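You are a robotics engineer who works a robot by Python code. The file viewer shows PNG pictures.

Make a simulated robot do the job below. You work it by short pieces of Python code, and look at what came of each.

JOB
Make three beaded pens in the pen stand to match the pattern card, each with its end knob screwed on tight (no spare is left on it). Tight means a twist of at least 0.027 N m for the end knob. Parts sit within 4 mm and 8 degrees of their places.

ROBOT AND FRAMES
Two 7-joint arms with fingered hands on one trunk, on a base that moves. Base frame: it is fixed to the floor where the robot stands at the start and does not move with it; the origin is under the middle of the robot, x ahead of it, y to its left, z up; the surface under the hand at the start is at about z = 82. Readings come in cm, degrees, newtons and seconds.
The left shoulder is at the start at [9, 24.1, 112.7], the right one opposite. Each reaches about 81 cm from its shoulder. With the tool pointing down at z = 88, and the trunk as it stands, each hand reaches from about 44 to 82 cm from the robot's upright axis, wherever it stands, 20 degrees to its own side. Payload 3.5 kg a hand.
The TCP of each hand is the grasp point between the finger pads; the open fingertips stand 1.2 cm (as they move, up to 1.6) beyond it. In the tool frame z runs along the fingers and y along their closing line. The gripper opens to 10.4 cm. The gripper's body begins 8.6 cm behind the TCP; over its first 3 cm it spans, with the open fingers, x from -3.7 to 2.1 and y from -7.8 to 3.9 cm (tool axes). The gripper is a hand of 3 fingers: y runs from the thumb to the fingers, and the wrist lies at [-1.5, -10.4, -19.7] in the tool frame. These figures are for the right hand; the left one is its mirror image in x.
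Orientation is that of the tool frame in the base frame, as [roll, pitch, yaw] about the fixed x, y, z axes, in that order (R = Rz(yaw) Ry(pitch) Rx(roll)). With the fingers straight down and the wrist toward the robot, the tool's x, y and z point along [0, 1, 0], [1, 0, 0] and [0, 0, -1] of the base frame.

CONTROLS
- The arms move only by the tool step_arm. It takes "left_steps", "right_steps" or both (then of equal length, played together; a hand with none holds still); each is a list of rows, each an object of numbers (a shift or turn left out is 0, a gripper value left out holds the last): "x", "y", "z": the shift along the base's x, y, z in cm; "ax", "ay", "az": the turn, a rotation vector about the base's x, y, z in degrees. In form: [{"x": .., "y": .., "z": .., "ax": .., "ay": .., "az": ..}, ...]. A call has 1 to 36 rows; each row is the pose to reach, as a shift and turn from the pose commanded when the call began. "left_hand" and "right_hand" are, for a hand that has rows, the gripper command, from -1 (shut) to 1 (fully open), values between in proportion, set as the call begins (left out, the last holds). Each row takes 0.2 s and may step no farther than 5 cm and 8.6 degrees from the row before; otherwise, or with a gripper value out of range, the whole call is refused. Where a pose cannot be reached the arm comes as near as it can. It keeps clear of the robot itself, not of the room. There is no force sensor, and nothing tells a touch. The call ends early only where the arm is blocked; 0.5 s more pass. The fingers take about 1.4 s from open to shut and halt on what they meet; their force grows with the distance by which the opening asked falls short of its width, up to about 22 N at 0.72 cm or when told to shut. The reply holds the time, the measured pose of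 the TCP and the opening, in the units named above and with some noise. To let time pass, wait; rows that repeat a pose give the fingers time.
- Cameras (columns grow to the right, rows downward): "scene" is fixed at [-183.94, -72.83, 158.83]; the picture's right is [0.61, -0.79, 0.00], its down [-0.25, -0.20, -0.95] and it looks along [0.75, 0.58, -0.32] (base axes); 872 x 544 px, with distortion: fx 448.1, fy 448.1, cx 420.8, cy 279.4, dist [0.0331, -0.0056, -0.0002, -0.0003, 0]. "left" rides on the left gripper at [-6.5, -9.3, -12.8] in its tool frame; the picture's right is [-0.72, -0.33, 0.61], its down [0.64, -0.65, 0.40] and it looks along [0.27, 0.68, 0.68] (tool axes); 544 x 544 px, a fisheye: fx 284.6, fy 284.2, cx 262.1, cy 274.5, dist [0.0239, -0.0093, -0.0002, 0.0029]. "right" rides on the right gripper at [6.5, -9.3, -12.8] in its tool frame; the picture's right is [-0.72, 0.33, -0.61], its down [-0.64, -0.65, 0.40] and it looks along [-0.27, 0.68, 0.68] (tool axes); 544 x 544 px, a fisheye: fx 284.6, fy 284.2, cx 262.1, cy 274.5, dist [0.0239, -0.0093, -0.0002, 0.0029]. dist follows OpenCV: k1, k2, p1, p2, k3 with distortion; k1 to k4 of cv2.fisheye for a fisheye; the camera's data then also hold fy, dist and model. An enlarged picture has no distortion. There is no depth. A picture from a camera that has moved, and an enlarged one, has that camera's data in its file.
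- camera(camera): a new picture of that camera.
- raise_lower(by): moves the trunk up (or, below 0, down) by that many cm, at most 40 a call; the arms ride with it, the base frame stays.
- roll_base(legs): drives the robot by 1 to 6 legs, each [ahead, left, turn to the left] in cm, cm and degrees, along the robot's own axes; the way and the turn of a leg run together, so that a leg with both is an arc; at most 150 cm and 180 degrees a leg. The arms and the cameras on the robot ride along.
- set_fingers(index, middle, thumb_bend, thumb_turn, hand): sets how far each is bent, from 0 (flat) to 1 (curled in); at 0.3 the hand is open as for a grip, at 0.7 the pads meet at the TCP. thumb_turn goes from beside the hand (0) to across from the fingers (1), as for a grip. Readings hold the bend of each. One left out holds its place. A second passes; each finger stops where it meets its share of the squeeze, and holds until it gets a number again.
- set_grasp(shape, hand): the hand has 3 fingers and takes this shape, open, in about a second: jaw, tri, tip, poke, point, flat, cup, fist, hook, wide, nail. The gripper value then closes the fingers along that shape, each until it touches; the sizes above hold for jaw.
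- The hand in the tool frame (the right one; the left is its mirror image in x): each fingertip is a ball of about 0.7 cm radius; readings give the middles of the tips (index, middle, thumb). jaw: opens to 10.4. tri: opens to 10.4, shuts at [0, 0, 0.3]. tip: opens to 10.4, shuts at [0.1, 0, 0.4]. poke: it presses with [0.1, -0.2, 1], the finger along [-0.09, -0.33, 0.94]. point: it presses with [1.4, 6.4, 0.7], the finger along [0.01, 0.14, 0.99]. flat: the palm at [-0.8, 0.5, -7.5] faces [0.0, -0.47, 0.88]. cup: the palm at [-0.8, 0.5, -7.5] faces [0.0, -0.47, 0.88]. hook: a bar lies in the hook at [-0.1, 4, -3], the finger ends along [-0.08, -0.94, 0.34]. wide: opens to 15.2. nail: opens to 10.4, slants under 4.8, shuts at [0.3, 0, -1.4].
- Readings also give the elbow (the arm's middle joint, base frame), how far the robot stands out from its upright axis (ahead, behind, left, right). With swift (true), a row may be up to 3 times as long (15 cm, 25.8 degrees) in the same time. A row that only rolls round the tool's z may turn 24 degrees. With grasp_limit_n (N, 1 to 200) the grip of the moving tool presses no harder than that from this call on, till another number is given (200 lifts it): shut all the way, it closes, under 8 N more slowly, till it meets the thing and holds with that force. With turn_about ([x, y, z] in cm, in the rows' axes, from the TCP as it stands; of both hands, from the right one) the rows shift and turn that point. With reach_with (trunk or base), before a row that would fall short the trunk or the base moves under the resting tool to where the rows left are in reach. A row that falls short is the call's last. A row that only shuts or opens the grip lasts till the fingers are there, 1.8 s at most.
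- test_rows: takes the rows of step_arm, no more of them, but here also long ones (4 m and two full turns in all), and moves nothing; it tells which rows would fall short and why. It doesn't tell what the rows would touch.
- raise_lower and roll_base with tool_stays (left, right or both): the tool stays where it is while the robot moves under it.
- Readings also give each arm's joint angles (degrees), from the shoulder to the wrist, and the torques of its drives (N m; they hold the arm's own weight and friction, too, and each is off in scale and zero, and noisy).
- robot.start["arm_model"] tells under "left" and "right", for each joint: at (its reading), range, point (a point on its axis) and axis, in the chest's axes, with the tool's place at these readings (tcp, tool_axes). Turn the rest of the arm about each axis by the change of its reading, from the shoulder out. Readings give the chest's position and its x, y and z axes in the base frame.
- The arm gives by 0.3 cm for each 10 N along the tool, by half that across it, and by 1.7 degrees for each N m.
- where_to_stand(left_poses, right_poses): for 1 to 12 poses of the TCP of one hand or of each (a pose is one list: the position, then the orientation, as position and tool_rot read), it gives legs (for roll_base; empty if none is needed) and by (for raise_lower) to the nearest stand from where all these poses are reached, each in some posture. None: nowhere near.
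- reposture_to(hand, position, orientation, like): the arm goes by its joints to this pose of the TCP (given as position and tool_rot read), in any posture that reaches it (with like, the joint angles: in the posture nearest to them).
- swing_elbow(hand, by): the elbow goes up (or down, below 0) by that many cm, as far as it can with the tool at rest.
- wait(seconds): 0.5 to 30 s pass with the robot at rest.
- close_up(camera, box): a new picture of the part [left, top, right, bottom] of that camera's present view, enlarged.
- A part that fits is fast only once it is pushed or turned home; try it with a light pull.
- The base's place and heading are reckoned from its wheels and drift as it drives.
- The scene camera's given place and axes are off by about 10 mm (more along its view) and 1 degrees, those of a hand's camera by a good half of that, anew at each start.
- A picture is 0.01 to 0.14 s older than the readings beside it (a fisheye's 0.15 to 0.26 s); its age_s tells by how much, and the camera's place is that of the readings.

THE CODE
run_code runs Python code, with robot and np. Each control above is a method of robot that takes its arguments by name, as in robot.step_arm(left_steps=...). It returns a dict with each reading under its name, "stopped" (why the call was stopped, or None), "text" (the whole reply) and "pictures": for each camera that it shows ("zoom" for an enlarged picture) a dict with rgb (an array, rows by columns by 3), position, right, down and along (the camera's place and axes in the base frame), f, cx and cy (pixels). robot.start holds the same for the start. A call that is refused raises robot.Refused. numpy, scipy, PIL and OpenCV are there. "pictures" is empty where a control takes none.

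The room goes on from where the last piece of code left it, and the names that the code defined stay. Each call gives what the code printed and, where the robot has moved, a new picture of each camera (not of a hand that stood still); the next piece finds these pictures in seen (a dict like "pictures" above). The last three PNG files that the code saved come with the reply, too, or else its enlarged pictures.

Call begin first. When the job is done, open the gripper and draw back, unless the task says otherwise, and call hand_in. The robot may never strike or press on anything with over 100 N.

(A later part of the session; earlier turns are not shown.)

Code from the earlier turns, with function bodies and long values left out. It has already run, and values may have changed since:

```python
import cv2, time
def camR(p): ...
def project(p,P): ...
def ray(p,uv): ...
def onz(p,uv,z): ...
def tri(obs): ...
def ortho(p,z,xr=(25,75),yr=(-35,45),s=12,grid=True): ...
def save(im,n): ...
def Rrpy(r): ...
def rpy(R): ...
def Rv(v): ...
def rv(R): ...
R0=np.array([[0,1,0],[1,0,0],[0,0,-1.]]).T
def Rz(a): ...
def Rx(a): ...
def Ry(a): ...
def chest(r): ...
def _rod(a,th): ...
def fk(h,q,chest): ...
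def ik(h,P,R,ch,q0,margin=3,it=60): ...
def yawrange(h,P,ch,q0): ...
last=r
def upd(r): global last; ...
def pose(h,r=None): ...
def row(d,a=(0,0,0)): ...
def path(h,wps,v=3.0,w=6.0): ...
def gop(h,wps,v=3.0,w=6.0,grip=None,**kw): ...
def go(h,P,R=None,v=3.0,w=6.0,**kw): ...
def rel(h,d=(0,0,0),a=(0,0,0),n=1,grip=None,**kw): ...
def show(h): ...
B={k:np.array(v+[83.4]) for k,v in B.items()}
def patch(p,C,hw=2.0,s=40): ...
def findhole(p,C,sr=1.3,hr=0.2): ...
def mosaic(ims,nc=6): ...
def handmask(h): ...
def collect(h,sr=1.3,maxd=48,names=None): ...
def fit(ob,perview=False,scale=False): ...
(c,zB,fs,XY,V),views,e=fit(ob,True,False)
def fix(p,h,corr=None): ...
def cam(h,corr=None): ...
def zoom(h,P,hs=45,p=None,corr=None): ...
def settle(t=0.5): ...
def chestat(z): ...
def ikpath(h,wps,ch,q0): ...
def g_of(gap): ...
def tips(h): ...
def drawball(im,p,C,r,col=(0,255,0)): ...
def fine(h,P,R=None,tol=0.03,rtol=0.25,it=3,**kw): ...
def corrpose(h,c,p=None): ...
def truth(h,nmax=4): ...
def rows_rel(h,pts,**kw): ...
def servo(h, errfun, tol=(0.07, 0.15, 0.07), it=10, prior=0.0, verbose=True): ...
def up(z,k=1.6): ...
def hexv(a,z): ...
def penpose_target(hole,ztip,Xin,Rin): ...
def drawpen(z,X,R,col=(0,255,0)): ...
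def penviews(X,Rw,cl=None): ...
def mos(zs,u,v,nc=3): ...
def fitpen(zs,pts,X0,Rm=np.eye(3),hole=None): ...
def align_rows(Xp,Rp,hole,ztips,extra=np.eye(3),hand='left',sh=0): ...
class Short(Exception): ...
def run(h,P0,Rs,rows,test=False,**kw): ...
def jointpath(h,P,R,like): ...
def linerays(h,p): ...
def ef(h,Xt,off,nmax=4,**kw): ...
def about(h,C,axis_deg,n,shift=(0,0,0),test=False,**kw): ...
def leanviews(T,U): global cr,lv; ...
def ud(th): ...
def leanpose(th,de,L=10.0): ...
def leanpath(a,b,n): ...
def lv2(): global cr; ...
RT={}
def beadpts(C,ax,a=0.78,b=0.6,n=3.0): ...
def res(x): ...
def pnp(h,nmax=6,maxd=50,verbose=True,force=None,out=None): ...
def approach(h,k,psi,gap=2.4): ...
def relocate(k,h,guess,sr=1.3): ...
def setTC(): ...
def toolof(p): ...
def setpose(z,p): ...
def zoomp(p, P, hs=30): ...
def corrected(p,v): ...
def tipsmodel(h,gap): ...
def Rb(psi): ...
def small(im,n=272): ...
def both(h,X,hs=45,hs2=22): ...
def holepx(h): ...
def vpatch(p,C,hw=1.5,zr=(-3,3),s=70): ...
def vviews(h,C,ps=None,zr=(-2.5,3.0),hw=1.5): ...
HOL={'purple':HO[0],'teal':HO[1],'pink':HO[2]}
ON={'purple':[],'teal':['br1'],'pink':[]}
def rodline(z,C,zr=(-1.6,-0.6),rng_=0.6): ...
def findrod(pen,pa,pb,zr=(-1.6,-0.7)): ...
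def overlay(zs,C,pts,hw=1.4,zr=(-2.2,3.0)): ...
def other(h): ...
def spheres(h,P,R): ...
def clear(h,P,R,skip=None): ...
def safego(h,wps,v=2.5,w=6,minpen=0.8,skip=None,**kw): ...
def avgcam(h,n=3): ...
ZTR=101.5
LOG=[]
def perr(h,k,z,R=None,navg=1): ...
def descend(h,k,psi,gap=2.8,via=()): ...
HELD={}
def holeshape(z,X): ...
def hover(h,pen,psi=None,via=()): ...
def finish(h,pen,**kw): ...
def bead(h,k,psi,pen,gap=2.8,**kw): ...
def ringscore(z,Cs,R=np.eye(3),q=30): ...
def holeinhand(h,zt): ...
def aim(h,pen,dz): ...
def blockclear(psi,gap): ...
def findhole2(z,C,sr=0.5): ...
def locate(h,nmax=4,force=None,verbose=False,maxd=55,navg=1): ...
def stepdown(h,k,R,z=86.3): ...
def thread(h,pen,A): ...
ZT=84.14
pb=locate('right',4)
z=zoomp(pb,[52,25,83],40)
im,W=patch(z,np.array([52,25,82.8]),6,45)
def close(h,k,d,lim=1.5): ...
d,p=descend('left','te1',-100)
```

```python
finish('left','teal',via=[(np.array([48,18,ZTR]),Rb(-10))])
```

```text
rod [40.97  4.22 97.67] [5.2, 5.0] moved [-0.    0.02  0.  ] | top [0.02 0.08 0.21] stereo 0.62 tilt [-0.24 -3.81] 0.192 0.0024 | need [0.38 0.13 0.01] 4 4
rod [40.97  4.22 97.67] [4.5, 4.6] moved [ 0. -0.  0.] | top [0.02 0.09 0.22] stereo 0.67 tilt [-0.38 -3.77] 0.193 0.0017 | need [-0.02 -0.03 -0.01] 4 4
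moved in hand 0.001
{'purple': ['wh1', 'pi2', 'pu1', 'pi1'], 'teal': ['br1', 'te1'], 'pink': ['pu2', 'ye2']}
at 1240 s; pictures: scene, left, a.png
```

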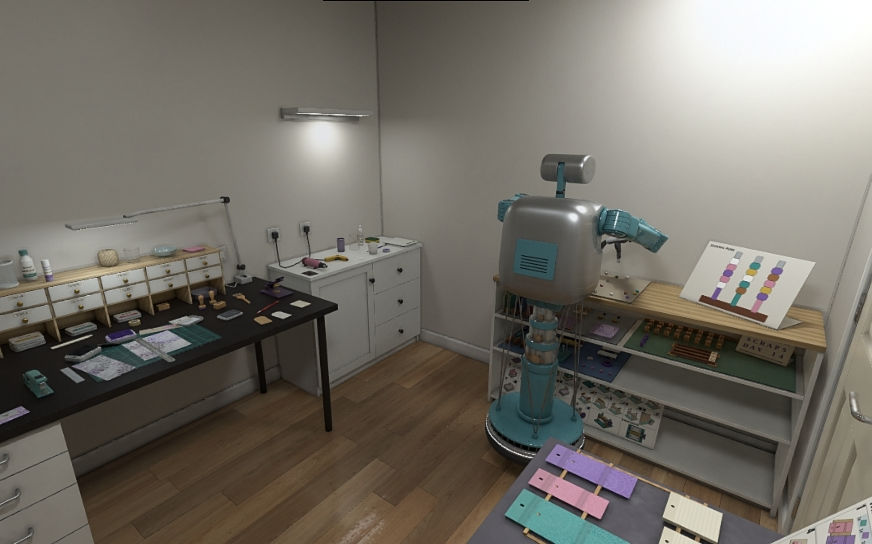

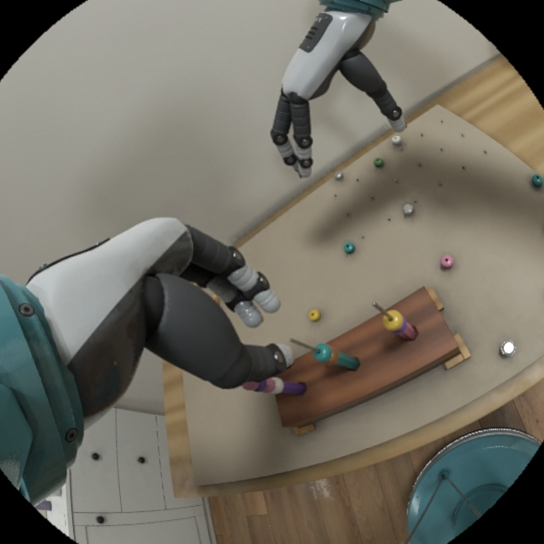

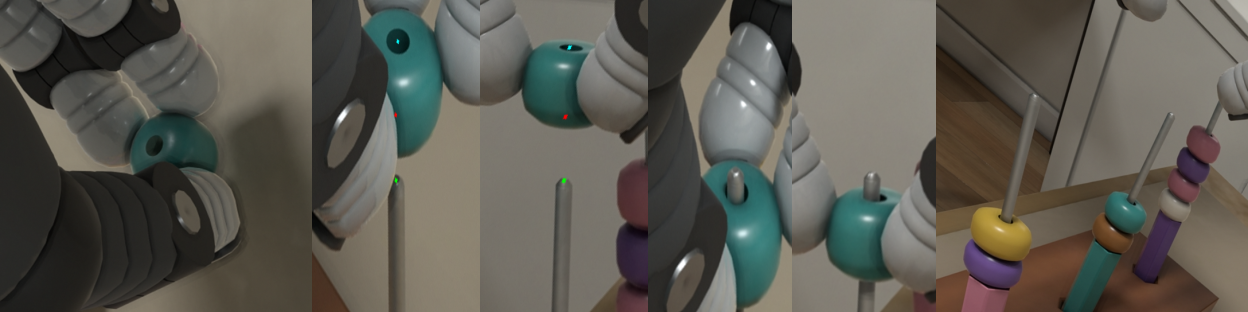

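```python
P,R=pose('right')
safego('right',[(np.r_[P[:2],102],None),(np.array([55,-18,102]),Rb(30)),(np.array([52,-18,102]),Rb(0))])
upd(robot.set_grasp(shape='tri',hand='right')); rel('right',grip=g_of(2.8),grasp_limit_n=1.5)
P,R=pose('left')
RL=Rz(-85)@Ry(-10)@R0
safego('left',[(np.r_[P[:2],103],None),(np.array([56,16,103]),Rb(-60)),(np.array([58.2,15.8,95.8]),RL)],grip=1); settle()
show('left'); show('right')
pl=locate('left',5,verbose=True); pr=locate('right',5,verbose=True); print(pl['position'])
save(np.hstack([small(zoomp(pl,[40.7,3.8,95],70)['rgb'],544)]),'a')
```

```text
left [58.17, 15.89, 95.9] [170.1, -0.1, 4.9] gap 9.6 q [79.9, 32.0, -78.9, 55.0, 122.6, -66.3, -74.9] chest [3.63, -0.01, 124.12] t 1254.3
right [51.87, -17.85, 101.98] [179.9, -0.4, 89.9] gap 2.81 q [75.4, 45.0, -69.2, 115.1, 45.9, -85.2, 64.6] chest [3.63, -0.01, 124.12] t 1254.3
loc left ['ye1', 'te2', 'pi3'] [-0.03  0.02  0.04  0.04  0.   -0.07] maxres 0.4
loc right ['br2', 'ye3', 'te2', 'gr', 'wh2'] [-0.1  -0.03 -0.11 -0.    0.06 -0.01] maxres 0.5
[ 50.01  27.4  107.74]
at 1259 s; pictures: scene, right, left, a.png
```

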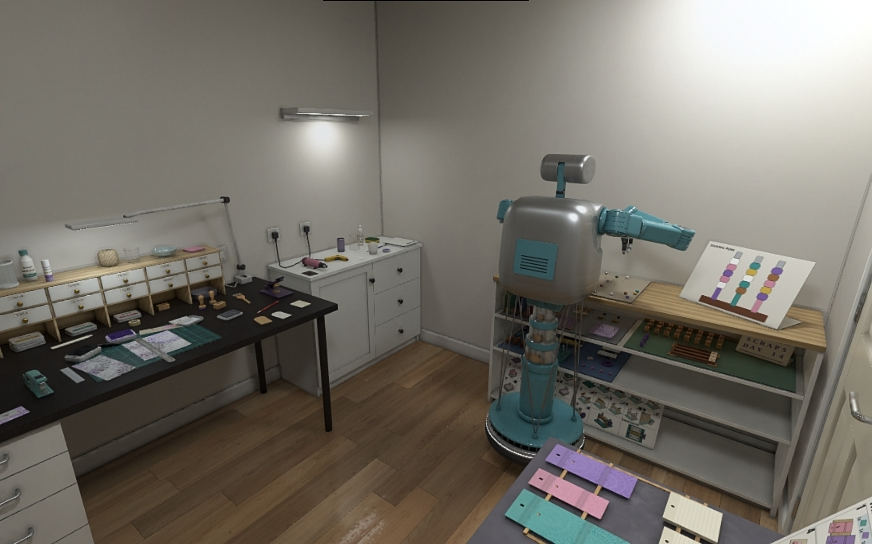

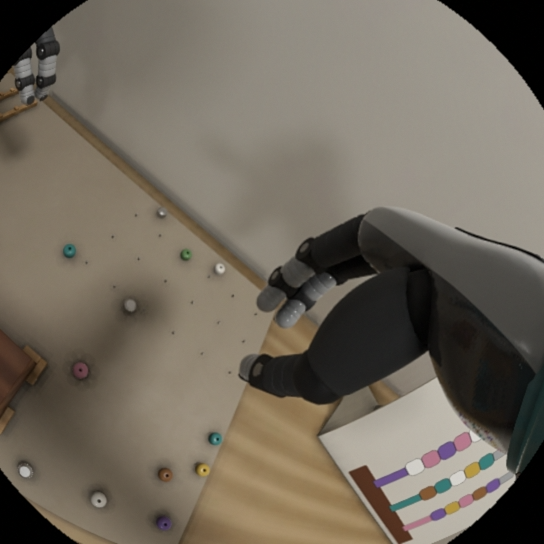

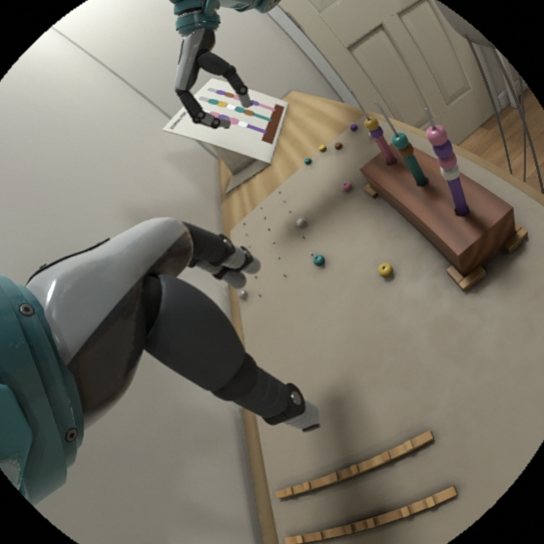

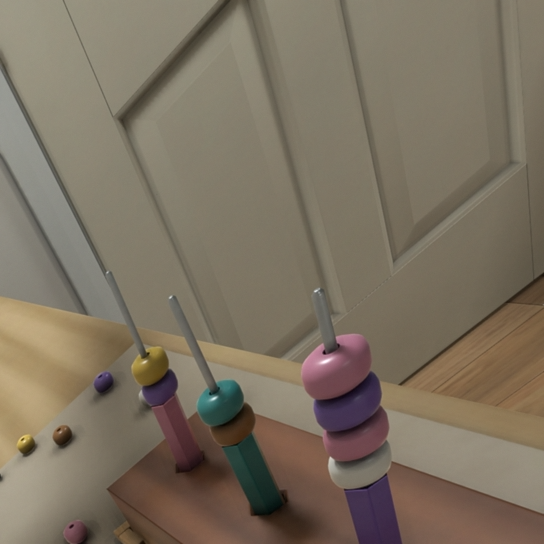

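```python
def reach(h,wps):
    return gop(h,wps,v=30,w=40,test=True).split('\n')[0][:110]
for k in ['pi3','br2','pu3','wh3','ye3','te3','wh2']:
    for psi in (-60,-30,0,30,50,70,90):
        R=Rb(psi); P=np.r_[B[k][:2],84.2]; c=clear('right',P,R)
        tp=np.array([P+R@np.array(t) for t in ([0.9,2.0,0.3],[-0.9,2.0,0.3],[0,-2.1,0.3])])
        nb=min(np.linalg.norm(tp[:,:2]-B[j][:2],axis=1).min() for j in B if j!=k)-1.5
        if c['pens']>1.5 and c['xmax']<74:
            print(k,psi,c,round(nb,1),reach('right',[(np.r_[P[:2],101],R),(P,R)]))
```

```text
pi3 30 {'pens': 5.9, 'stand': 4.3, 'xmax': 51.7, 'hand': 18.9} 9.5 every row is in reach
pi3 50 {'pens': 7.1, 'stand': 3.3, 'xmax': 51.0, 'hand': 18.5} 9.6 every row is in reach
pi3 70 {'pens': 5.9, 'stand': 1.9, 'xmax': 50.2, 'hand': 18.3} 9.6 every row is in reach
pi3 90 {'pens': 4.7, 'stand': 0.5, 'xmax': 53.5, 'hand': 18.4} 9.8 every row is in reach
br2 -60 {'pens': 4.6, 'stand': 9.7, 'xmax': 45.8, 'hand': 21.9} 1.0 every row is in reach
br2 -30 {'pens': 7.2, 'stand': 10.3, 'xmax': 47.0, 'hand': 27.8} 0.7 every row is in reach
br2 0 {'pens': 13.7, 'stand': 13.4, 'xmax': 47.0, 'hand': 33.4} 1.3 every row is in reach
br2 30 {'pens': 16.7, 'stand': 13.1, 'xmax': 47.0, 'hand': 32.1} 2.1 every row is in reach
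br2 50 {'pens': 15.6, 'stand': 12.2, 'xmax': 46.3, 'hand': 31.8} 2.4 every row is in reach
br2 70 {'pens': 15.0, 'stand': 11.8, 'xmax': 45.5, 'hand': 31.7} 2.0 every row is in reach
br2 90 {'pens': 14.9, 'stand': 11.9, 'xmax': 48.7, 'hand': 31.8} 1.3 every row is in reach
pu3 -60 {'pens': 7.0, 'stand': 10.9, 'xmax': 40.6, 'hand': 26.9} 3.4 every row is in reach
pu3 -30 {'pens': 12.1, 'stand': 12.6, 'xmax': 41.8, 'hand': 33.1} 2.3 right hand would fall short: row 1, 2 (row 1: joint 4 at its end (1 is at the shoulder); short by 2.3 cm and 4
pu3 0 {'pens': 18.4, 'stand': 17.0, 'xmax': 41.8, 'hand': 37.4} 1.9 right hand would fall short: row 1, 2 (row 1: joint 4 at its end (1 is at the shoulder); short by 3.0 cm and 0
pu3 30 {'pens': 18.3, 'stand': 15.3, 'xmax': 41.8, 'hand': 36.2} 2.1 every row is in reach
pu3 50 {'pens': 17.5, 'stand': 14.4, 'xmax': 41.1, 'hand': 36.0} 1.9 every row is in reach
pu3 70 {'pens': 17.3, 'stand': 14.0, 'xmax': 40.3, 'hand': 36.0} 2.2 every row is in reach
pu3 90 {'pens': 17.3, 'stand': 14.0, 'xmax': 43.5, 'hand': 36.1} 2.8 every row is in reach
wh3 -30 {'pens': 7.9, 'stand': 9.6, 'xmax': 41.2, 'hand': 29.0} 4.0 right hand would fall short: row 1 (row 1: joint 4, 6 at its end (1 is at the shoulder); short by 0.4 cm and 0
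wh3 0 {'pens': 13.0, 'stand': 9.9, 'xmax': 41.3, 'hand': 31.6} 4.1 right hand would fall short: row 1, 2 (row 1: joint 4 at its end (1 is at the shoulder); short by 2.8 cm and 0
wh3 30 {'pens': 11.1, 'stand': 8.0, 'xmax': 41.2, 'hand': 30.6} 4.9 right hand would fall short: row 1, 2 (row 1: joint 4 at its end (1 is at the shoulder); short by 1.4 cm and 2
wh3 50 {'pens': 10.4, 'stand': 7.2, 'xmax': 40.6, 'hand': 30.5} 4.4 every row is in reach
wh3 70 {'pens': 10.4, 'stand': 6.8, 'xmax': 39.8, 'hand': 30.4} 3.9 every row is in reach
wh3 90 {'pens': 10.3, 'stand': 6.8, 'xmax': 43.0, 'hand': 30.6} 3.7 every row is in reach
ye3 -60 {'pens': 8.9, 'stand': 12.0, 'xmax': 48.2, 'hand': 23.6} 0.8 every row is in reach
ye3 -30 {'pens': 9.8, 'stand': 12.6, 'xmax': 49.3, 'hand': 28.9} 0.3 every row is in reach
ye3 0 {'pens': 16.2, 'stand': 15.7, 'xmax': 49.4, 'hand': 35.2} 0.7 every row is in reach
ye3 30 {'pens': 20.9, 'stand': 17.0, 'xmax': 49.3, 'hand': 34.7} 0.3 every row is in reach
ye3 50 {'pens': 19.7, 'stand': 16.0, 'xmax': 48.6, 'hand': 34.3} 0.7 every row is in reach
ye3 70 {'pens': 19.0, 'stand': 15.5, 'xmax': 47.8, 'hand': 34.3} 1.1 every row is in reach
ye3 90 {'pens': 18.8, 'stand': 15.6, 'xmax': 51.1, 'hand': 34.2} 0.7 every row is in reach
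te3 -60 {'pens': 10.9, 'stand': 12.8, 'xmax': 52.2, 'hand': 21.9} 2.0 every row is in reach
te3 -30 {'pens': 9.6, 'stand': 12.6, 'xmax': 53.3, 'hand': 26.5} 1.0 every row is in reach
te3 0 {'pens': 14.8, 'stand': 15.5, 'xmax': 53.4, 'hand': 32.9} 0.4 every row is in reach
te3 30 {'pens': 21.1, 'stand': 18.1, 'xmax': 53.3, 'hand': 33.7} 0.9 every row is in reach
te3 50 {'pens': 21.1, 'stand': 16.9, 'xmax': 52.6, 'hand': 33.1} 1.6 every row is in reach
te3 70 {'pens': 20.1, 'stand': 16.1, 'xmax': 51.8, 'hand': 33.1} 2.3 every row is in reach
te3 90 {'pens': 19.7, 'stand': 15.8, 'xmax': 55.1, 'hand': 33.0} 2.2 every row is in reach
wh2 -60 {'pens': 17.1, 'stand': 19.4, 'xmax': 72.5, 'hand': 13.7} 1.7 right hand would fall short: row 2, 3 (row 2: the arm is stretched; short by 0.4 cm and 1.0 degrees; the last 
wh2 -30 {'pens': 15.9, 'stand': 18.1, 'xmax': 73.6, 'hand': 12.3} 2.4 every row is in reach
wh2 0 {'pens': 15.3, 'stand': 16.2, 'xmax': 73.7, 'hand': 16.8} 3.4 every row is in reach
wh2 30 {'pens': 17.3, 'stand': 17.3, 'xmax': 73.6, 'hand': 23.1} 2.9 every row is in reach
wh2 50 {'pens': 21.4, 'stand': 19.8, 'xmax': 73.0, 'hand': 25.0} 2.2 right hand would fall short: row 3 (row 3: the arm is stretched; short by 9.3 cm and 0.0 degrees; the last pos
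wh2 70 {'pens': 25.7, 'stand': 23.2, 'xmax': 72.2, 'hand': 24.3} 1.7 right hand would fall short: row 2, 3 (row 2: the arm is stretched; short by 1.5 cm and 7.0 degrees; the last
at 1271 s; pictures: scene
```

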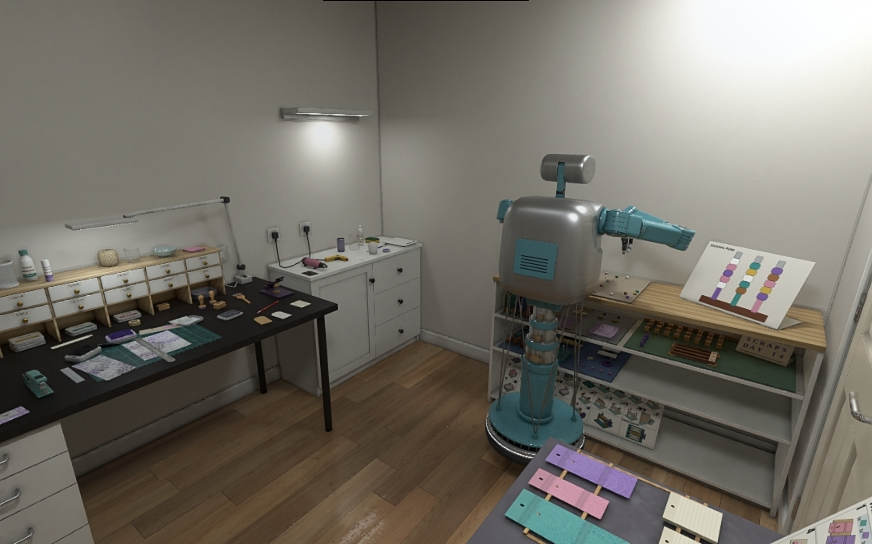

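```python
ZT=84.16
d,p=descend('right','pi3',45)
print(d, holeinhand('right',ZT-d[2]-zB)[:4], (tips('right')-pose('right')[0])@pose('right')[1])
save(np.hstack([small(zoom('right',B['pi3'],45)['rgb'],544), small(zoom('left',B['pi3'],20)['rgb'],544)]),'a')
```

```text
86.3 [ 0.28 -0.05  0.  ] ['pi3', 'ye1'] 0.2 rot [0.34 0.4  0.1 ] 9.21
  85.2 [ 0.03 -0.02 -0.07] ['pi3', 'te2', 'ye1'] 0.6 rot [-0.05  0.07  0.12] 9.54
  84.55 [-0.13 -0.01 -0.02] ['pi3', 'te2', 'ye1'] 0.4 rot [-0.04  0.08  0.11] 9.21
  84.16 [ 0.03  0.04 -0.05] ['pi3', 'te2', 'ye1'] 1.0 rot [-0.07  0.04  0.12] 9.15
[ 0.03  0.04 -0.05] (array([-0.06,  0.07,  0.3 ]), array([-0.01,  0.01,  1.  ]), 0.193, 0.0018) [[ 0.88  2.06  0.36]
 [-0.86  2.12  0.41]
 [-0.02 -2.23  0.27]]
at 1293 s; pictures: scene, right, a.png
```

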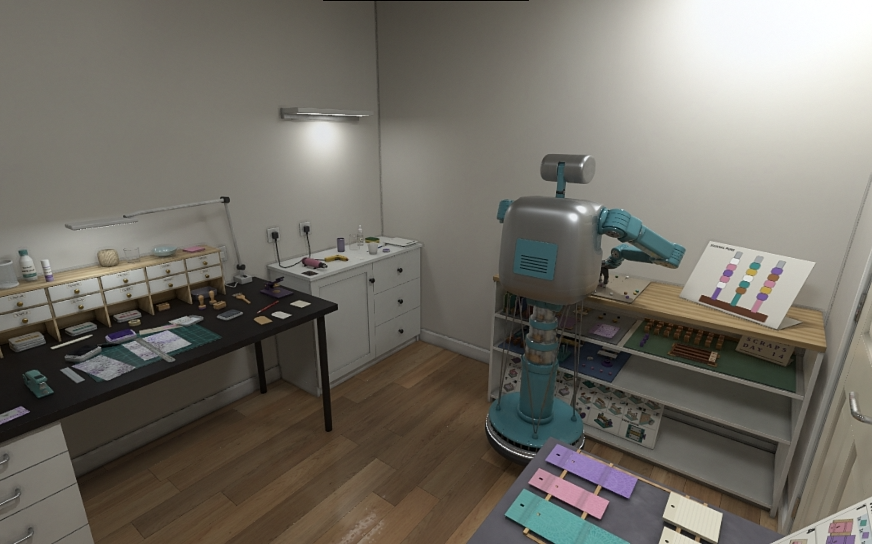

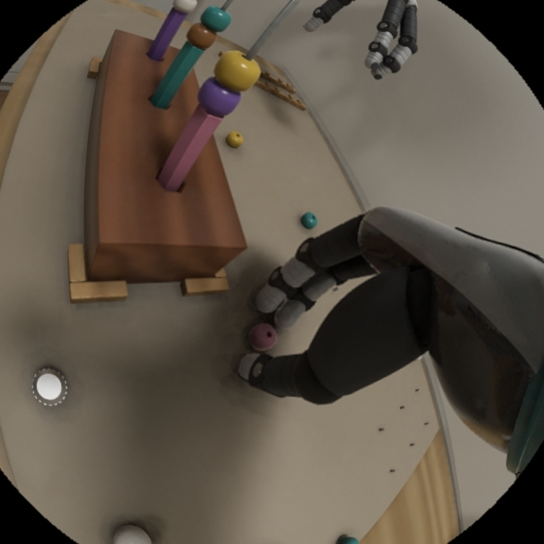

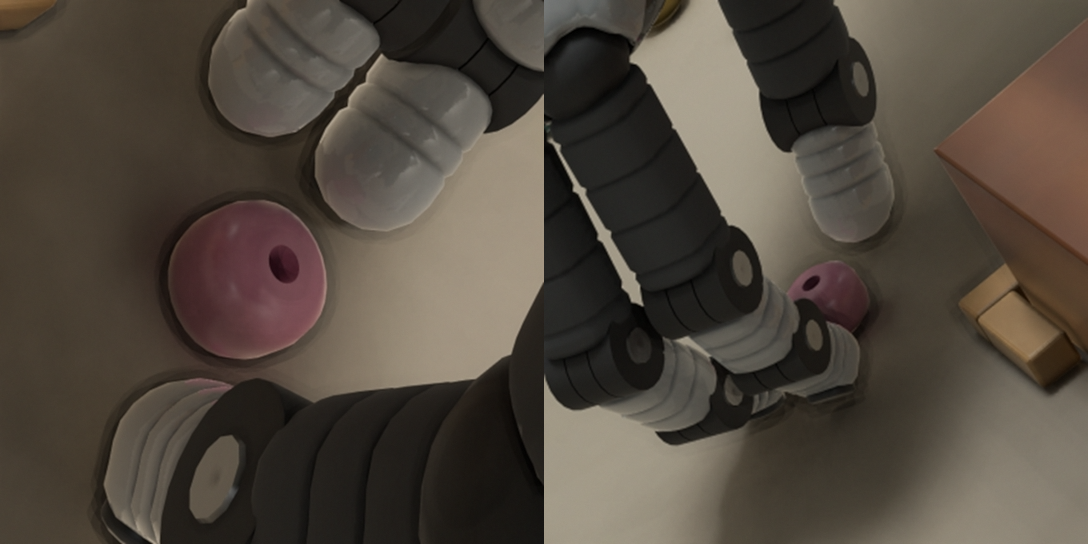

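```python
close('right','pi3',d)
A=hover('right','pink')
save(np.hstack(LOG+[A['im']]),'a')
```

```text
closed gap 0.85 8.81
hole in hand [-0.06  0.07  0.3 ] [-0.15 -0.    0.3 ] [-0.13 -0.01  0.3 ] tilt [-0.17  0.26] (0.194, 0.0041) gap 0.85
rod [40.37 -2.24 97.67] [8.5, 2.9] moved [-0.06  0.11  0.  ] | top [-0.17  0.07  0.41] stereo 0.57 tilt [-0.59 -0.12] 0.185 0.0028 | need [0.09 0.01 0.02] 3 2
at 1315 s; pictures: scene, right, a.png
```

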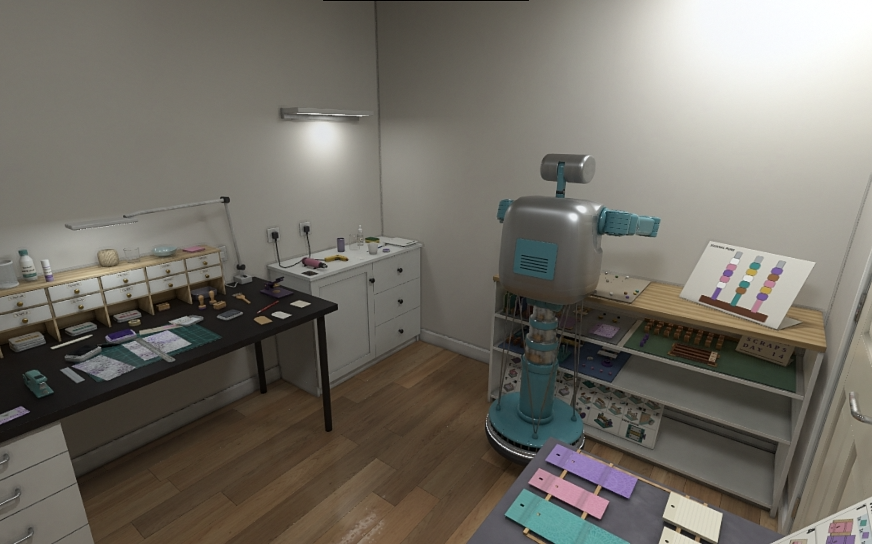

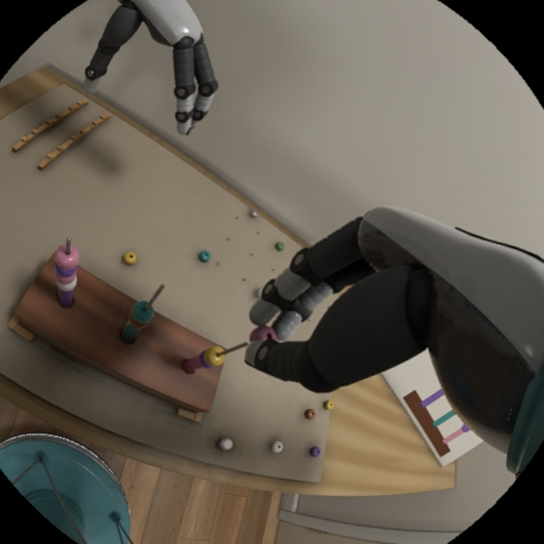

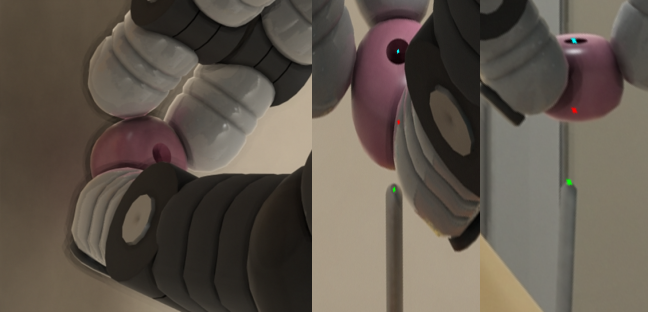

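```python
im=thread('right','pink',A); save(im,'a'); print(ON)
```

```text
moved in hand 0.01
{'purple': ['wh1', 'pi2', 'pu1', 'pi1'], 'teal': ['br1', 'te1'], 'pink': ['pu2', 'ye2', 'pi3']}
at 1329 s; pictures: scene, right, a.png
```

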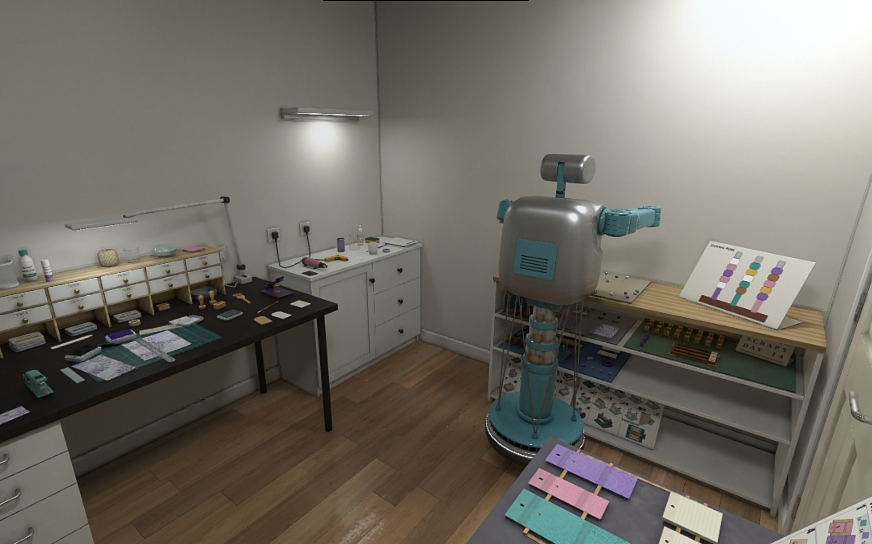

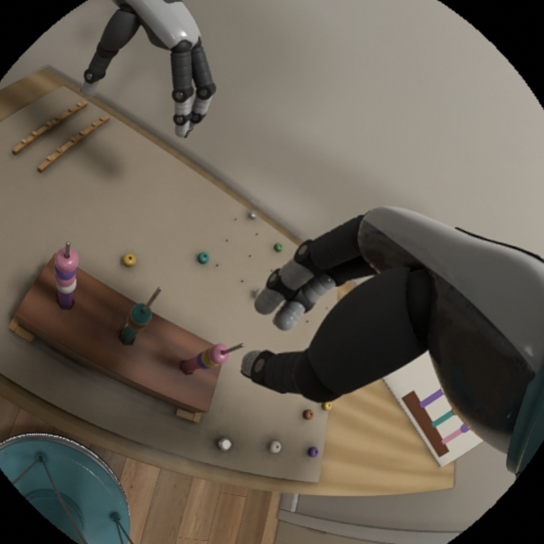

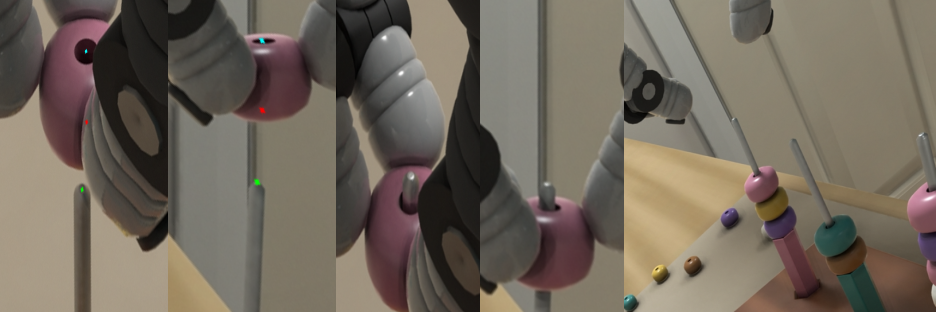

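```python
ZT=84.11
VIA=[(np.array([46,-12,ZTR]),Rb(35))]
d,p=descend('right','br2',50,via=VIA); close('right','br2',d); finish('right','pink',via=VIA)
```

```text
86.3 [ 0.15 -0.05 -0.14] ['br2', 'wh3', 'te2'] 0.5 rot [ 0.19 -0.18  0.04] 7.7
  85.2 [-0.01 -0.16 -0.02] ['br2', 'wh3', 'te2'] 0.2 rot [-0.2   0.16  0.07] 7.45
  84.55 [-0.07 -0.07  0.06] ['br2', 'pu3', 'wh3'] 1.7 rot [-0.14  0.2   0.09] 7.81
  84.11 [ 0.08  0.04 -0.01] ['br2', 'pu3', 'wh3'] 0.4 rot [-0.18  0.18  0.05] 7.67
closed gap 0.86 7.52
hole in hand [-0.09  0.1   0.2 ] [-0.15  0.01  0.2 ] [-0.15  0.    0.2 ] tilt [0.51 3.05] (0.194, 0.0019) gap 0.86
rod [40.39 -2.18 97.67] [8.2, 3.0] moved [0.02 0.06 0.  ] | top [-0.19  0.03  0.27] stereo 0.4 tilt [2.16 2.15] 0.191 0.0016 | need [0.17 0.01 0.01] 3 2
rod [40.4  -2.18 97.67] [7.7, 3.1] moved [ 0.01 -0.    0.  ] | top [-0.17  0.    0.23] stereo 0.58 tilt [1.89 2.4 ] 0.192 0.0025 | need [ 0.07 -0.02 -0.06] 3 2
moved in hand 0.001
{'purple': ['wh1', 'pi2', 'pu1', 'pi1'], 'teal': ['br1', 'te1'], 'pink': ['pu2', 'ye2', 'pi3', 'br2']}
at 1389 s; pictures: scene, a.png
```

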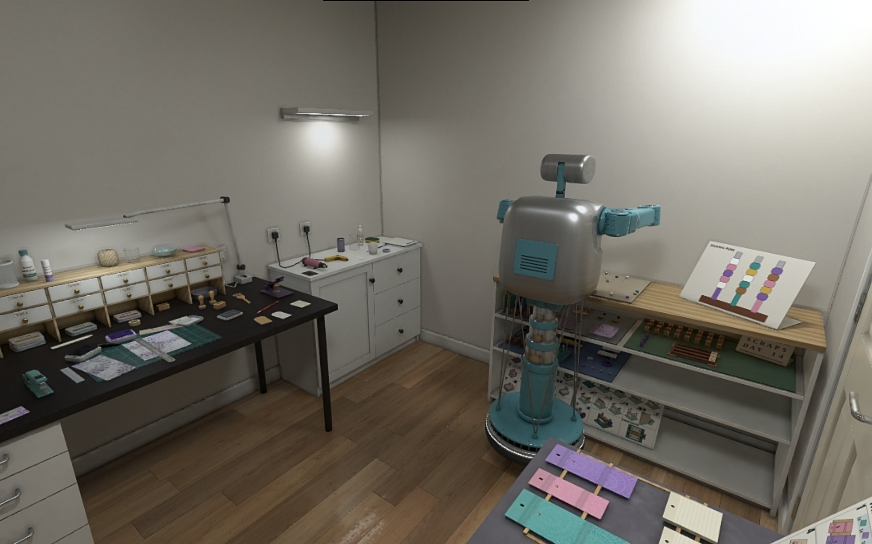

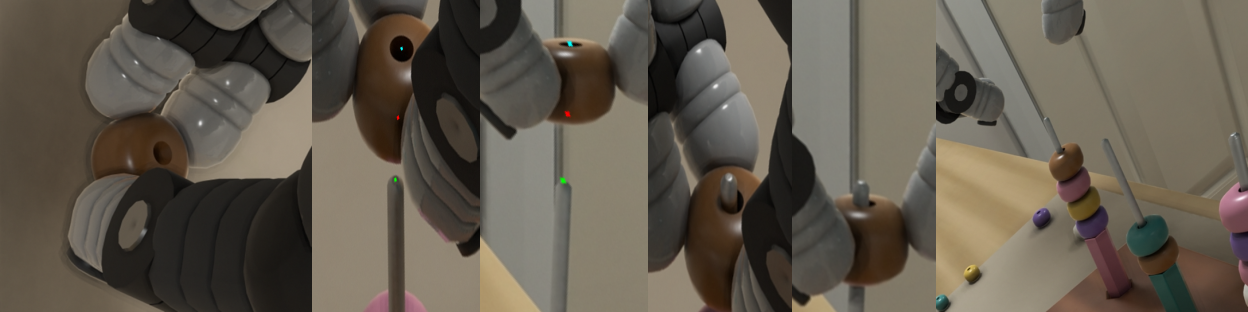

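```python
VIA2=[(np.array([45,-10,ZTR]),Rb(55))]
d,p=descend('right','wh3',60,via=VIA2); close('right','wh3',d); finish('right','teal',via=VIA2)
```

```text
86.3 [0.13 0.1  0.17] ['wh3', 'ye3', 'te3'] 0.3 rot [0.07 0.23 0.26] 7.75
  85.2 [0.12 0.07 0.08] ['wh3', 'ye3', 'te3'] 0.5 rot [-0.13 -0.08 -0.01] 7.52
  84.55 [ 0.01 -0.13 -0.04] ['wh3', 'pu3', 'ye3'] 0.7 rot [-0.12 -0.04  0.02] 7.19
  84.11 [ 0.   -0.12 -0.07] ['wh3', 'pu3', 'ye3'] 0.9 rot [-0.08 -0.07  0.05] 7.26
  fix [-0.04  0.1  -0.07] 6.97
  fix [0.02 0.02 0.02] 6.56
closed gap 0.83 7.24
hole in hand [-0.06  0.03  0.17] [-0.11  0.02  0.17] [-0.12  0.02  0.17] tilt [0.05 4.32] (0.193, 0.0026) gap 0.83
rod [41.06  4.33 97.67] [5.8, 1.2] moved [0.09 0.11 0.  ] | top [-0.13  0.02  0.19] stereo 0.77 tilt [1.57 3.22] 0.191 0.0023 | need [ 0.18  0.03 -0.02] 3 2
rod [41.06  4.32 97.67] [6.1, 1.0] moved [ 0. -0.  0.] | top [-0.14  0.02  0.2 ] stereo 0.82 tilt [1.6  4.94] 0.189 0.0022 | need [ 0.06 -0.02  0.06] 3 2
moved in hand 0.002
{'purple': ['wh1', 'pi2', 'pu1', 'pi1'], 'teal': ['br1', 'te1', 'wh3'], 'pink': ['pu2', 'ye2', 'pi3', 'br2']}
at 1456 s; pictures: scene, right, a.png
```

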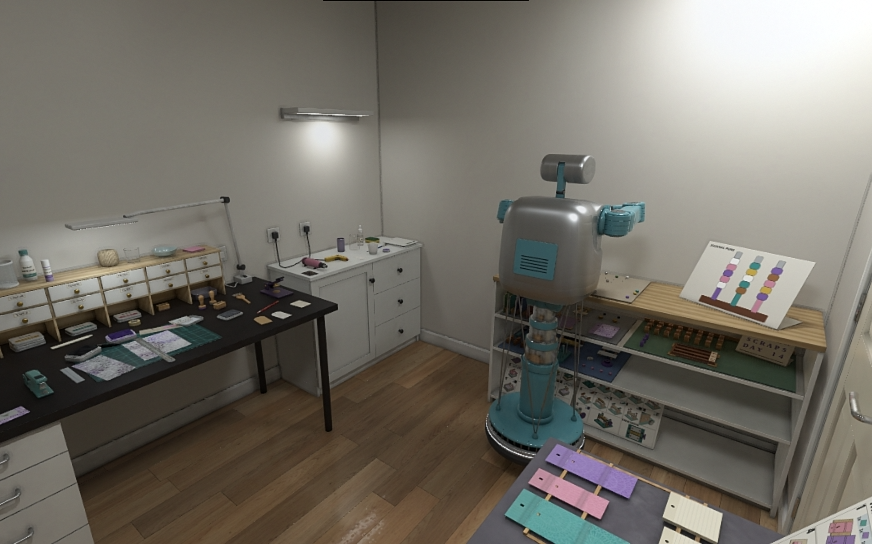

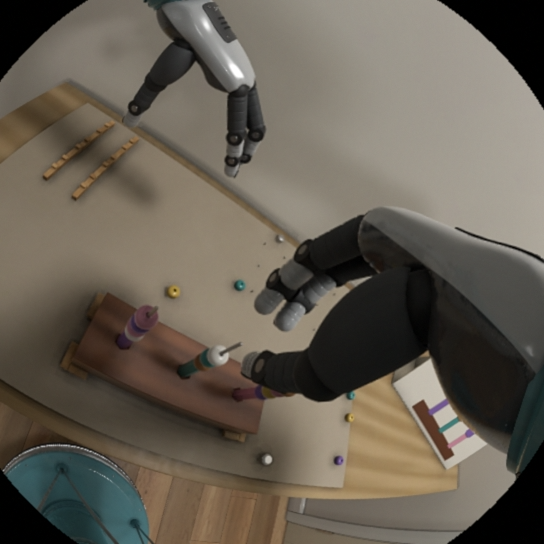

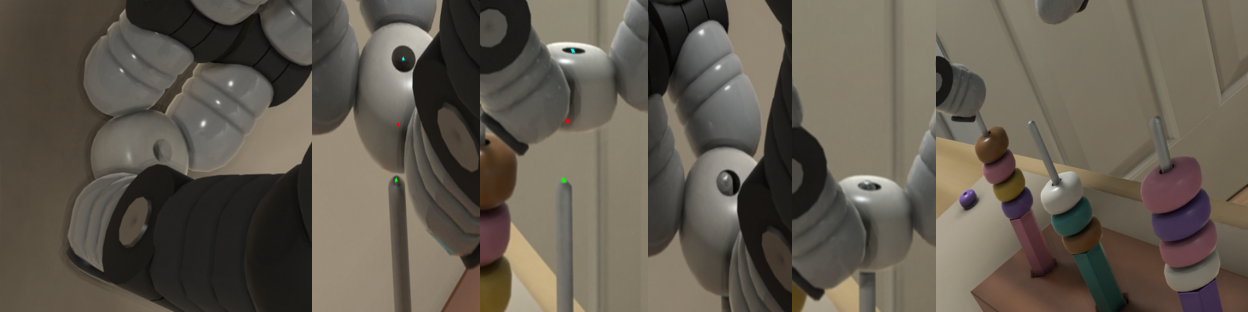

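```python
d,p=descend('right','ye3',70,via=VIA2); close('right','ye3',d); finish('right','teal',via=VIA2)
```

```text
86.3 [ 0.16 -0.13 -0.07] ['ye3', 'pu3', 'te2'] 0.1 rot [0.08 0.12 0.42] 8.73
  85.2 [-0.08  0.04  0.03] ['ye3', 'pu3', 'te2'] 0.2 rot [ 0.11  0.13 -0.04] 8.48
  84.55 [ 0.01 -0.05  0.09] ['ye3', 'pu3', 'te2'] 0.1 rot [ 0.07  0.06 -0.04] 8.19
  84.11 [0.11 0.02 0.04] ['ye3', 'pu3', 'te2'] 0.4 rot [ 0.1   0.08 -0.04] 8.44
  fix [ 0.03 -0.04  0.05] 8.5
closed gap 1.94 8.62
  eased: gap 1.94 8.73
  eased: gap 0.91 8.22
hole in hand [-0.1  -0.01  0.15] [-0.15  0.17  0.23] [-0.15  0.16  0.23] tilt [-0.47  2.41] (0.193, 0.0018) gap 0.91
rod [41.01  4.36 97.67] [6.0, 1.2] moved [-0.05  0.04  0.  ] | top [-0.16  0.13  0.23] stereo 0.65 tilt [2.96 1.6 ] 0.192 0.0021 | need [ 0.12 -0.07 -0.15] 3 2
rod [41.01  4.37 97.67] [6.0, 1.0] moved [0.   0.01 0.  ] | top [-0.15  0.12  0.21] stereo 0.84 tilt [2.42 1.68] 0.192 0.0023 | need [ 0.05 -0.12 -0.09] 3 2
rod [41.    4.35 97.67] [5.9, 1.1] moved [-0.01 -0.01  0.  ] | top [-0.17  0.16  0.26] stereo 0.6 tilt [3.1  0.83] 0.193 0.002 | need [-0.09  0.05  0.12] 3 2
rod [41.    4.36 97.67] [5.6, 1.0] moved [-0. -0.  0.] | top [-0.16  0.14  0.24] stereo 0.74 tilt [2.96 1.36] 0.193 0.0024 | need [-0.02 -0.04  0.01] 3 2
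moved in hand 0.116
bead pushed
Traceback (most recent call last):
  File "code121", line 1, in <module>
    d,p=descend('right','ye3',70,via=VIA2); close('right','ye3',d); finish('right','teal',via=VIA2)
                                                                    ~~~~~~^^^^^^^^^^^^^^^^^^^^^^^^^
  File "code88", line 10, in finish
    A=hover(h,pen,**kw); im=thread(h,pen,A); save(np.hstack(LOG+[im]),'a'); print(ON)
                            ~~~~~~^^^^^^^^^
  File "code101", line 16, in thread
    im=vviews(h,RT[pen]); rel(h,[0,0,1.5],n=4); save(mosaic([A['im'],im]),'a'); print('bead pushed'); raise Short()
                                                                                                      ^^^^^^^^^^^^^
Short
at 1533 s; pictures: scene, right, a.png
```

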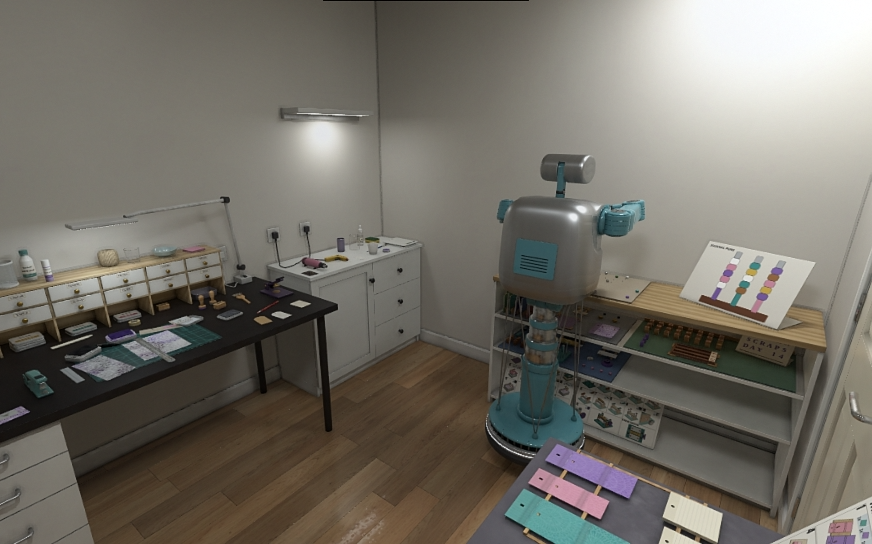

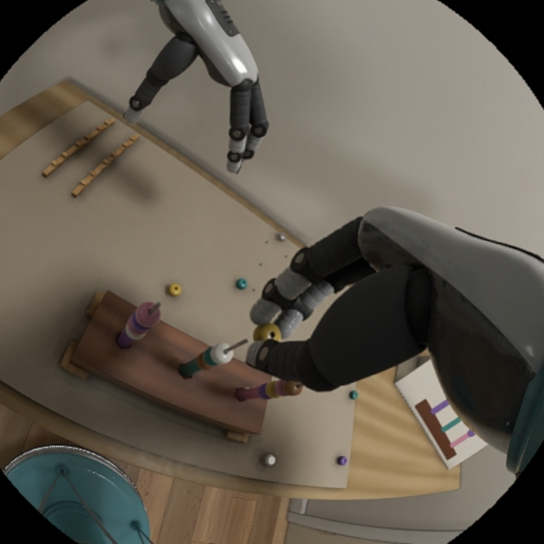

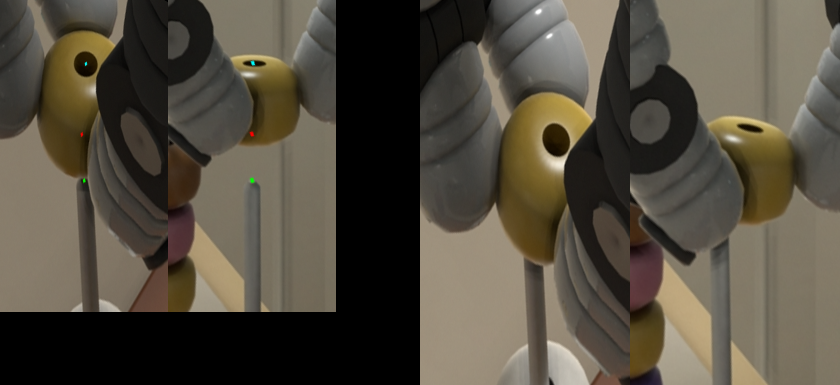

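```python
show('right'); settle()
A=aim('right','teal',1.2)
print(pose('right')); print(robot.start['arm_model']['right'][0] if isinstance(robot.start['arm_model']['right'],list) else list(robot.start['arm_model']['right'].keys()))
im=vviews('right',RT['teal'])
save(np.hstack([cv2.resize(A['im'],None,fx=im.shape[0]/A['im'].shape[0],fy=im.shape[0]/A['im'].shape[0]),im]),'a')
```

```text
right [40.9, 4.28, 100.36] [179.8, -0.2, 80.3] gap 0.92 q [98.2, 2.5, -99.4, 110.3, 56.2, -97.9, 117.9] chest [3.68, 0.01, 124.13] t 1532.6
rod [41.05  4.3  97.67] [5.7, 1.1] moved [ 0.04 -0.06  0.  ] | top [-0.17  0.07  0.11] stereo 0.58 tilt [1.09 7.38] 0.194 0.002 | need [ 0.07  0.15 -0.16] 3 2
(array([ 40.92,   4.26, 100.35]), array([[ 0.17,  0.99,  0.  ],
       [ 0.99, -0.17,  0.  ],
       [ 0.  ,  0.  , -1.  ]]))
['at', 'range', 'point', 'axis', 'slides', 'tcp', 'tool_axes']
at 1541 s; pictures: scene, a.png
```

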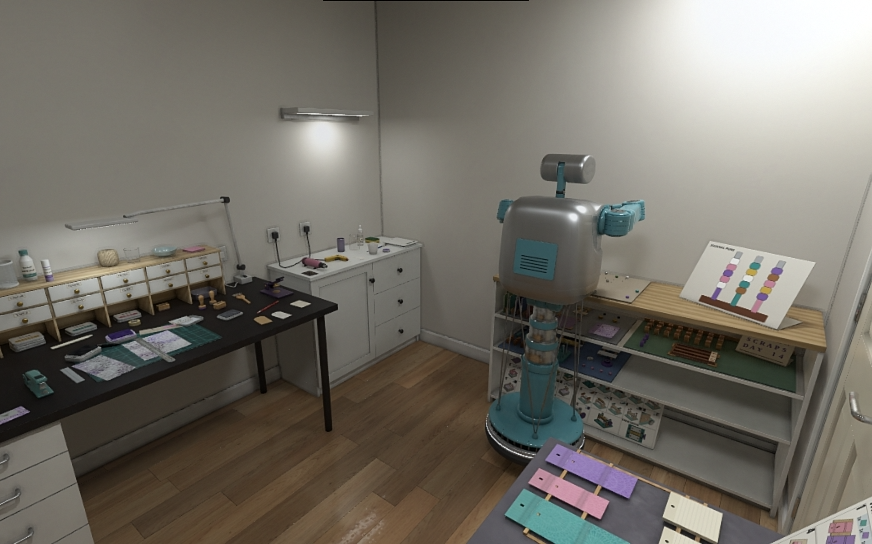

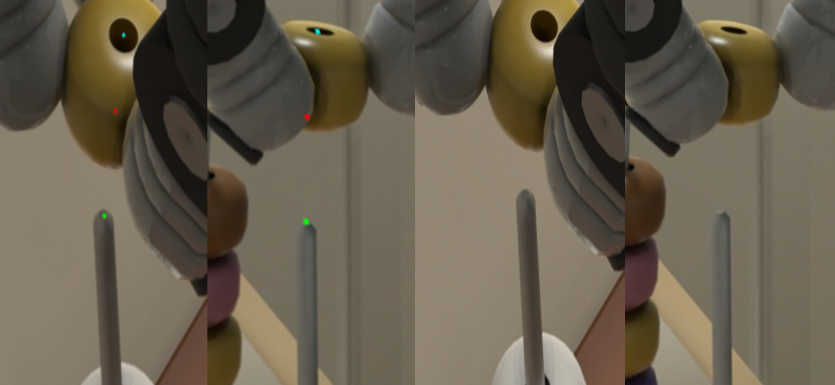

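```python
def thread(h,pen,A,zend=-1.4):
    def chk(A):
        if min(A['q'])<0.6 or np.abs(A['ax'][:2]).max()>0.2 or A['e']>0.006 or np.linalg.norm(A['d'])>1 or np.linalg.norm(A['X']-RT[pen])>0.7: save(A['im'],'a'); print('doubtful'); raise Short()
    chk(A); RT[pen]=A['X']
    P,R=pose(h); u=HOL[pen]-[0,0,1.8]-RT[pen]; u/=np.linalg.norm(u); a=np.degrees(np.cross(R@A['ax'],u))
    if np.linalg.norm(a)>4.5:
        print('lean',a); about(h,P+R@(A['top']+1.16*A['ax']),a*0.8,3); settle(); A=aim(h,pen,A['dz']); chk(A)
    for i in range(7):
        if A['dz']<0.35 and np.linalg.norm(A['d'][:2])<=0.075: break
        big=np.linalg.norm(A['d'][:2])>0.15
        dz=0.8 if (A['dz']>1 or (big and A['dz']>0.7)) else (0.32 if A['dz']>0.5 else max(A['dz']-0.04,0.2))
        rel(h,A['d']*[0.8,0.8,0.8]+[0,0,dz-A['dz']],n=3); settle(); A=aim(h,pen,dz); chk(A)
    else: print('not converged'); save(A['im'],'a'); raise Short()
    z0=A['dz']-A['d'][2]; t0=holeinhand(h,HELD[h][1])[0]; z=z0
    for zn in (-0.2,-0.45,-0.75):
        rel(h,[0,0,zn-z],n=3); z=zn
        t1=holeinhand(h,HELD[h][1]); mv=np.linalg.norm(t1[0]-t0)
        if mv>=0.06: break
    print('moved in hand',round(mv,3),z)
    if mv>=0.06:
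        im=vviews(h,RT[pen]); rel(h,[0,0,1.2-z],n=4); save(mosaic([A['im'],im]),'a'); print('bead pushed'); raise Short()
    rel(h,[0,0,zend-z],n=4); im=vviews(h,RT[pen],zr=(-2.2,3.0),hw=1.2); im=cv2.resize(im,None,fx=312/im.shape[0],fy=312/im.shape[0])
    rel(h,grip=g_of(2.4)); settle(); rel(h,[0,0,3.2],n=3); ON[pen].append(HELD.pop(h)[0])
    fin=small(zoom(other(h),[40.7,HOL[pen][1],94],50)['rgb'],312)
    return np.hstack([A['im'],im,fin])
im=thread('right','teal',A); save(im,'a'); print(ON)
```

```text
lean [-2.15  9.13 -0.3 ]
rod [41.06  4.34 97.67] [4.7, 1.2] moved [0.   0.03 0.  ] | top [-0.16  0.05  0.09] stereo 0.99 tilt [1.2  8.41] 0.193 0.0021 | need [ 0.14  0.04 -0.22] 3 2
rod [41.05  4.32 97.67] [4.7, 0.7] moved [-0.    0.01  0.  ] | top [-0.18  0.08  0.12] stereo 0.93 tilt [1.91 8.09] 0.194 0.0019 | need [-0.07 -0.11  0.  ] 3 2
rod [41.06  4.34 97.67] [4.1, 1.2] moved [0.01 0.04 0.  ] | top [-0.15  0.05  0.08] stereo 1.06 tilt [1.56 7.37] 0.195 0.0018 | need [0.01 0.03 0.07] 3 2
moved in hand 0.002 -0.75
{'purple': ['wh1', 'pi2', 'pu1', 'pi1'], 'teal': ['br1', 'te1', 'wh3', 'ye3'], 'pink': ['pu2', 'ye2', 'pi3', 'br2']}
at 1574 s; pictures: scene, right, a.png
```

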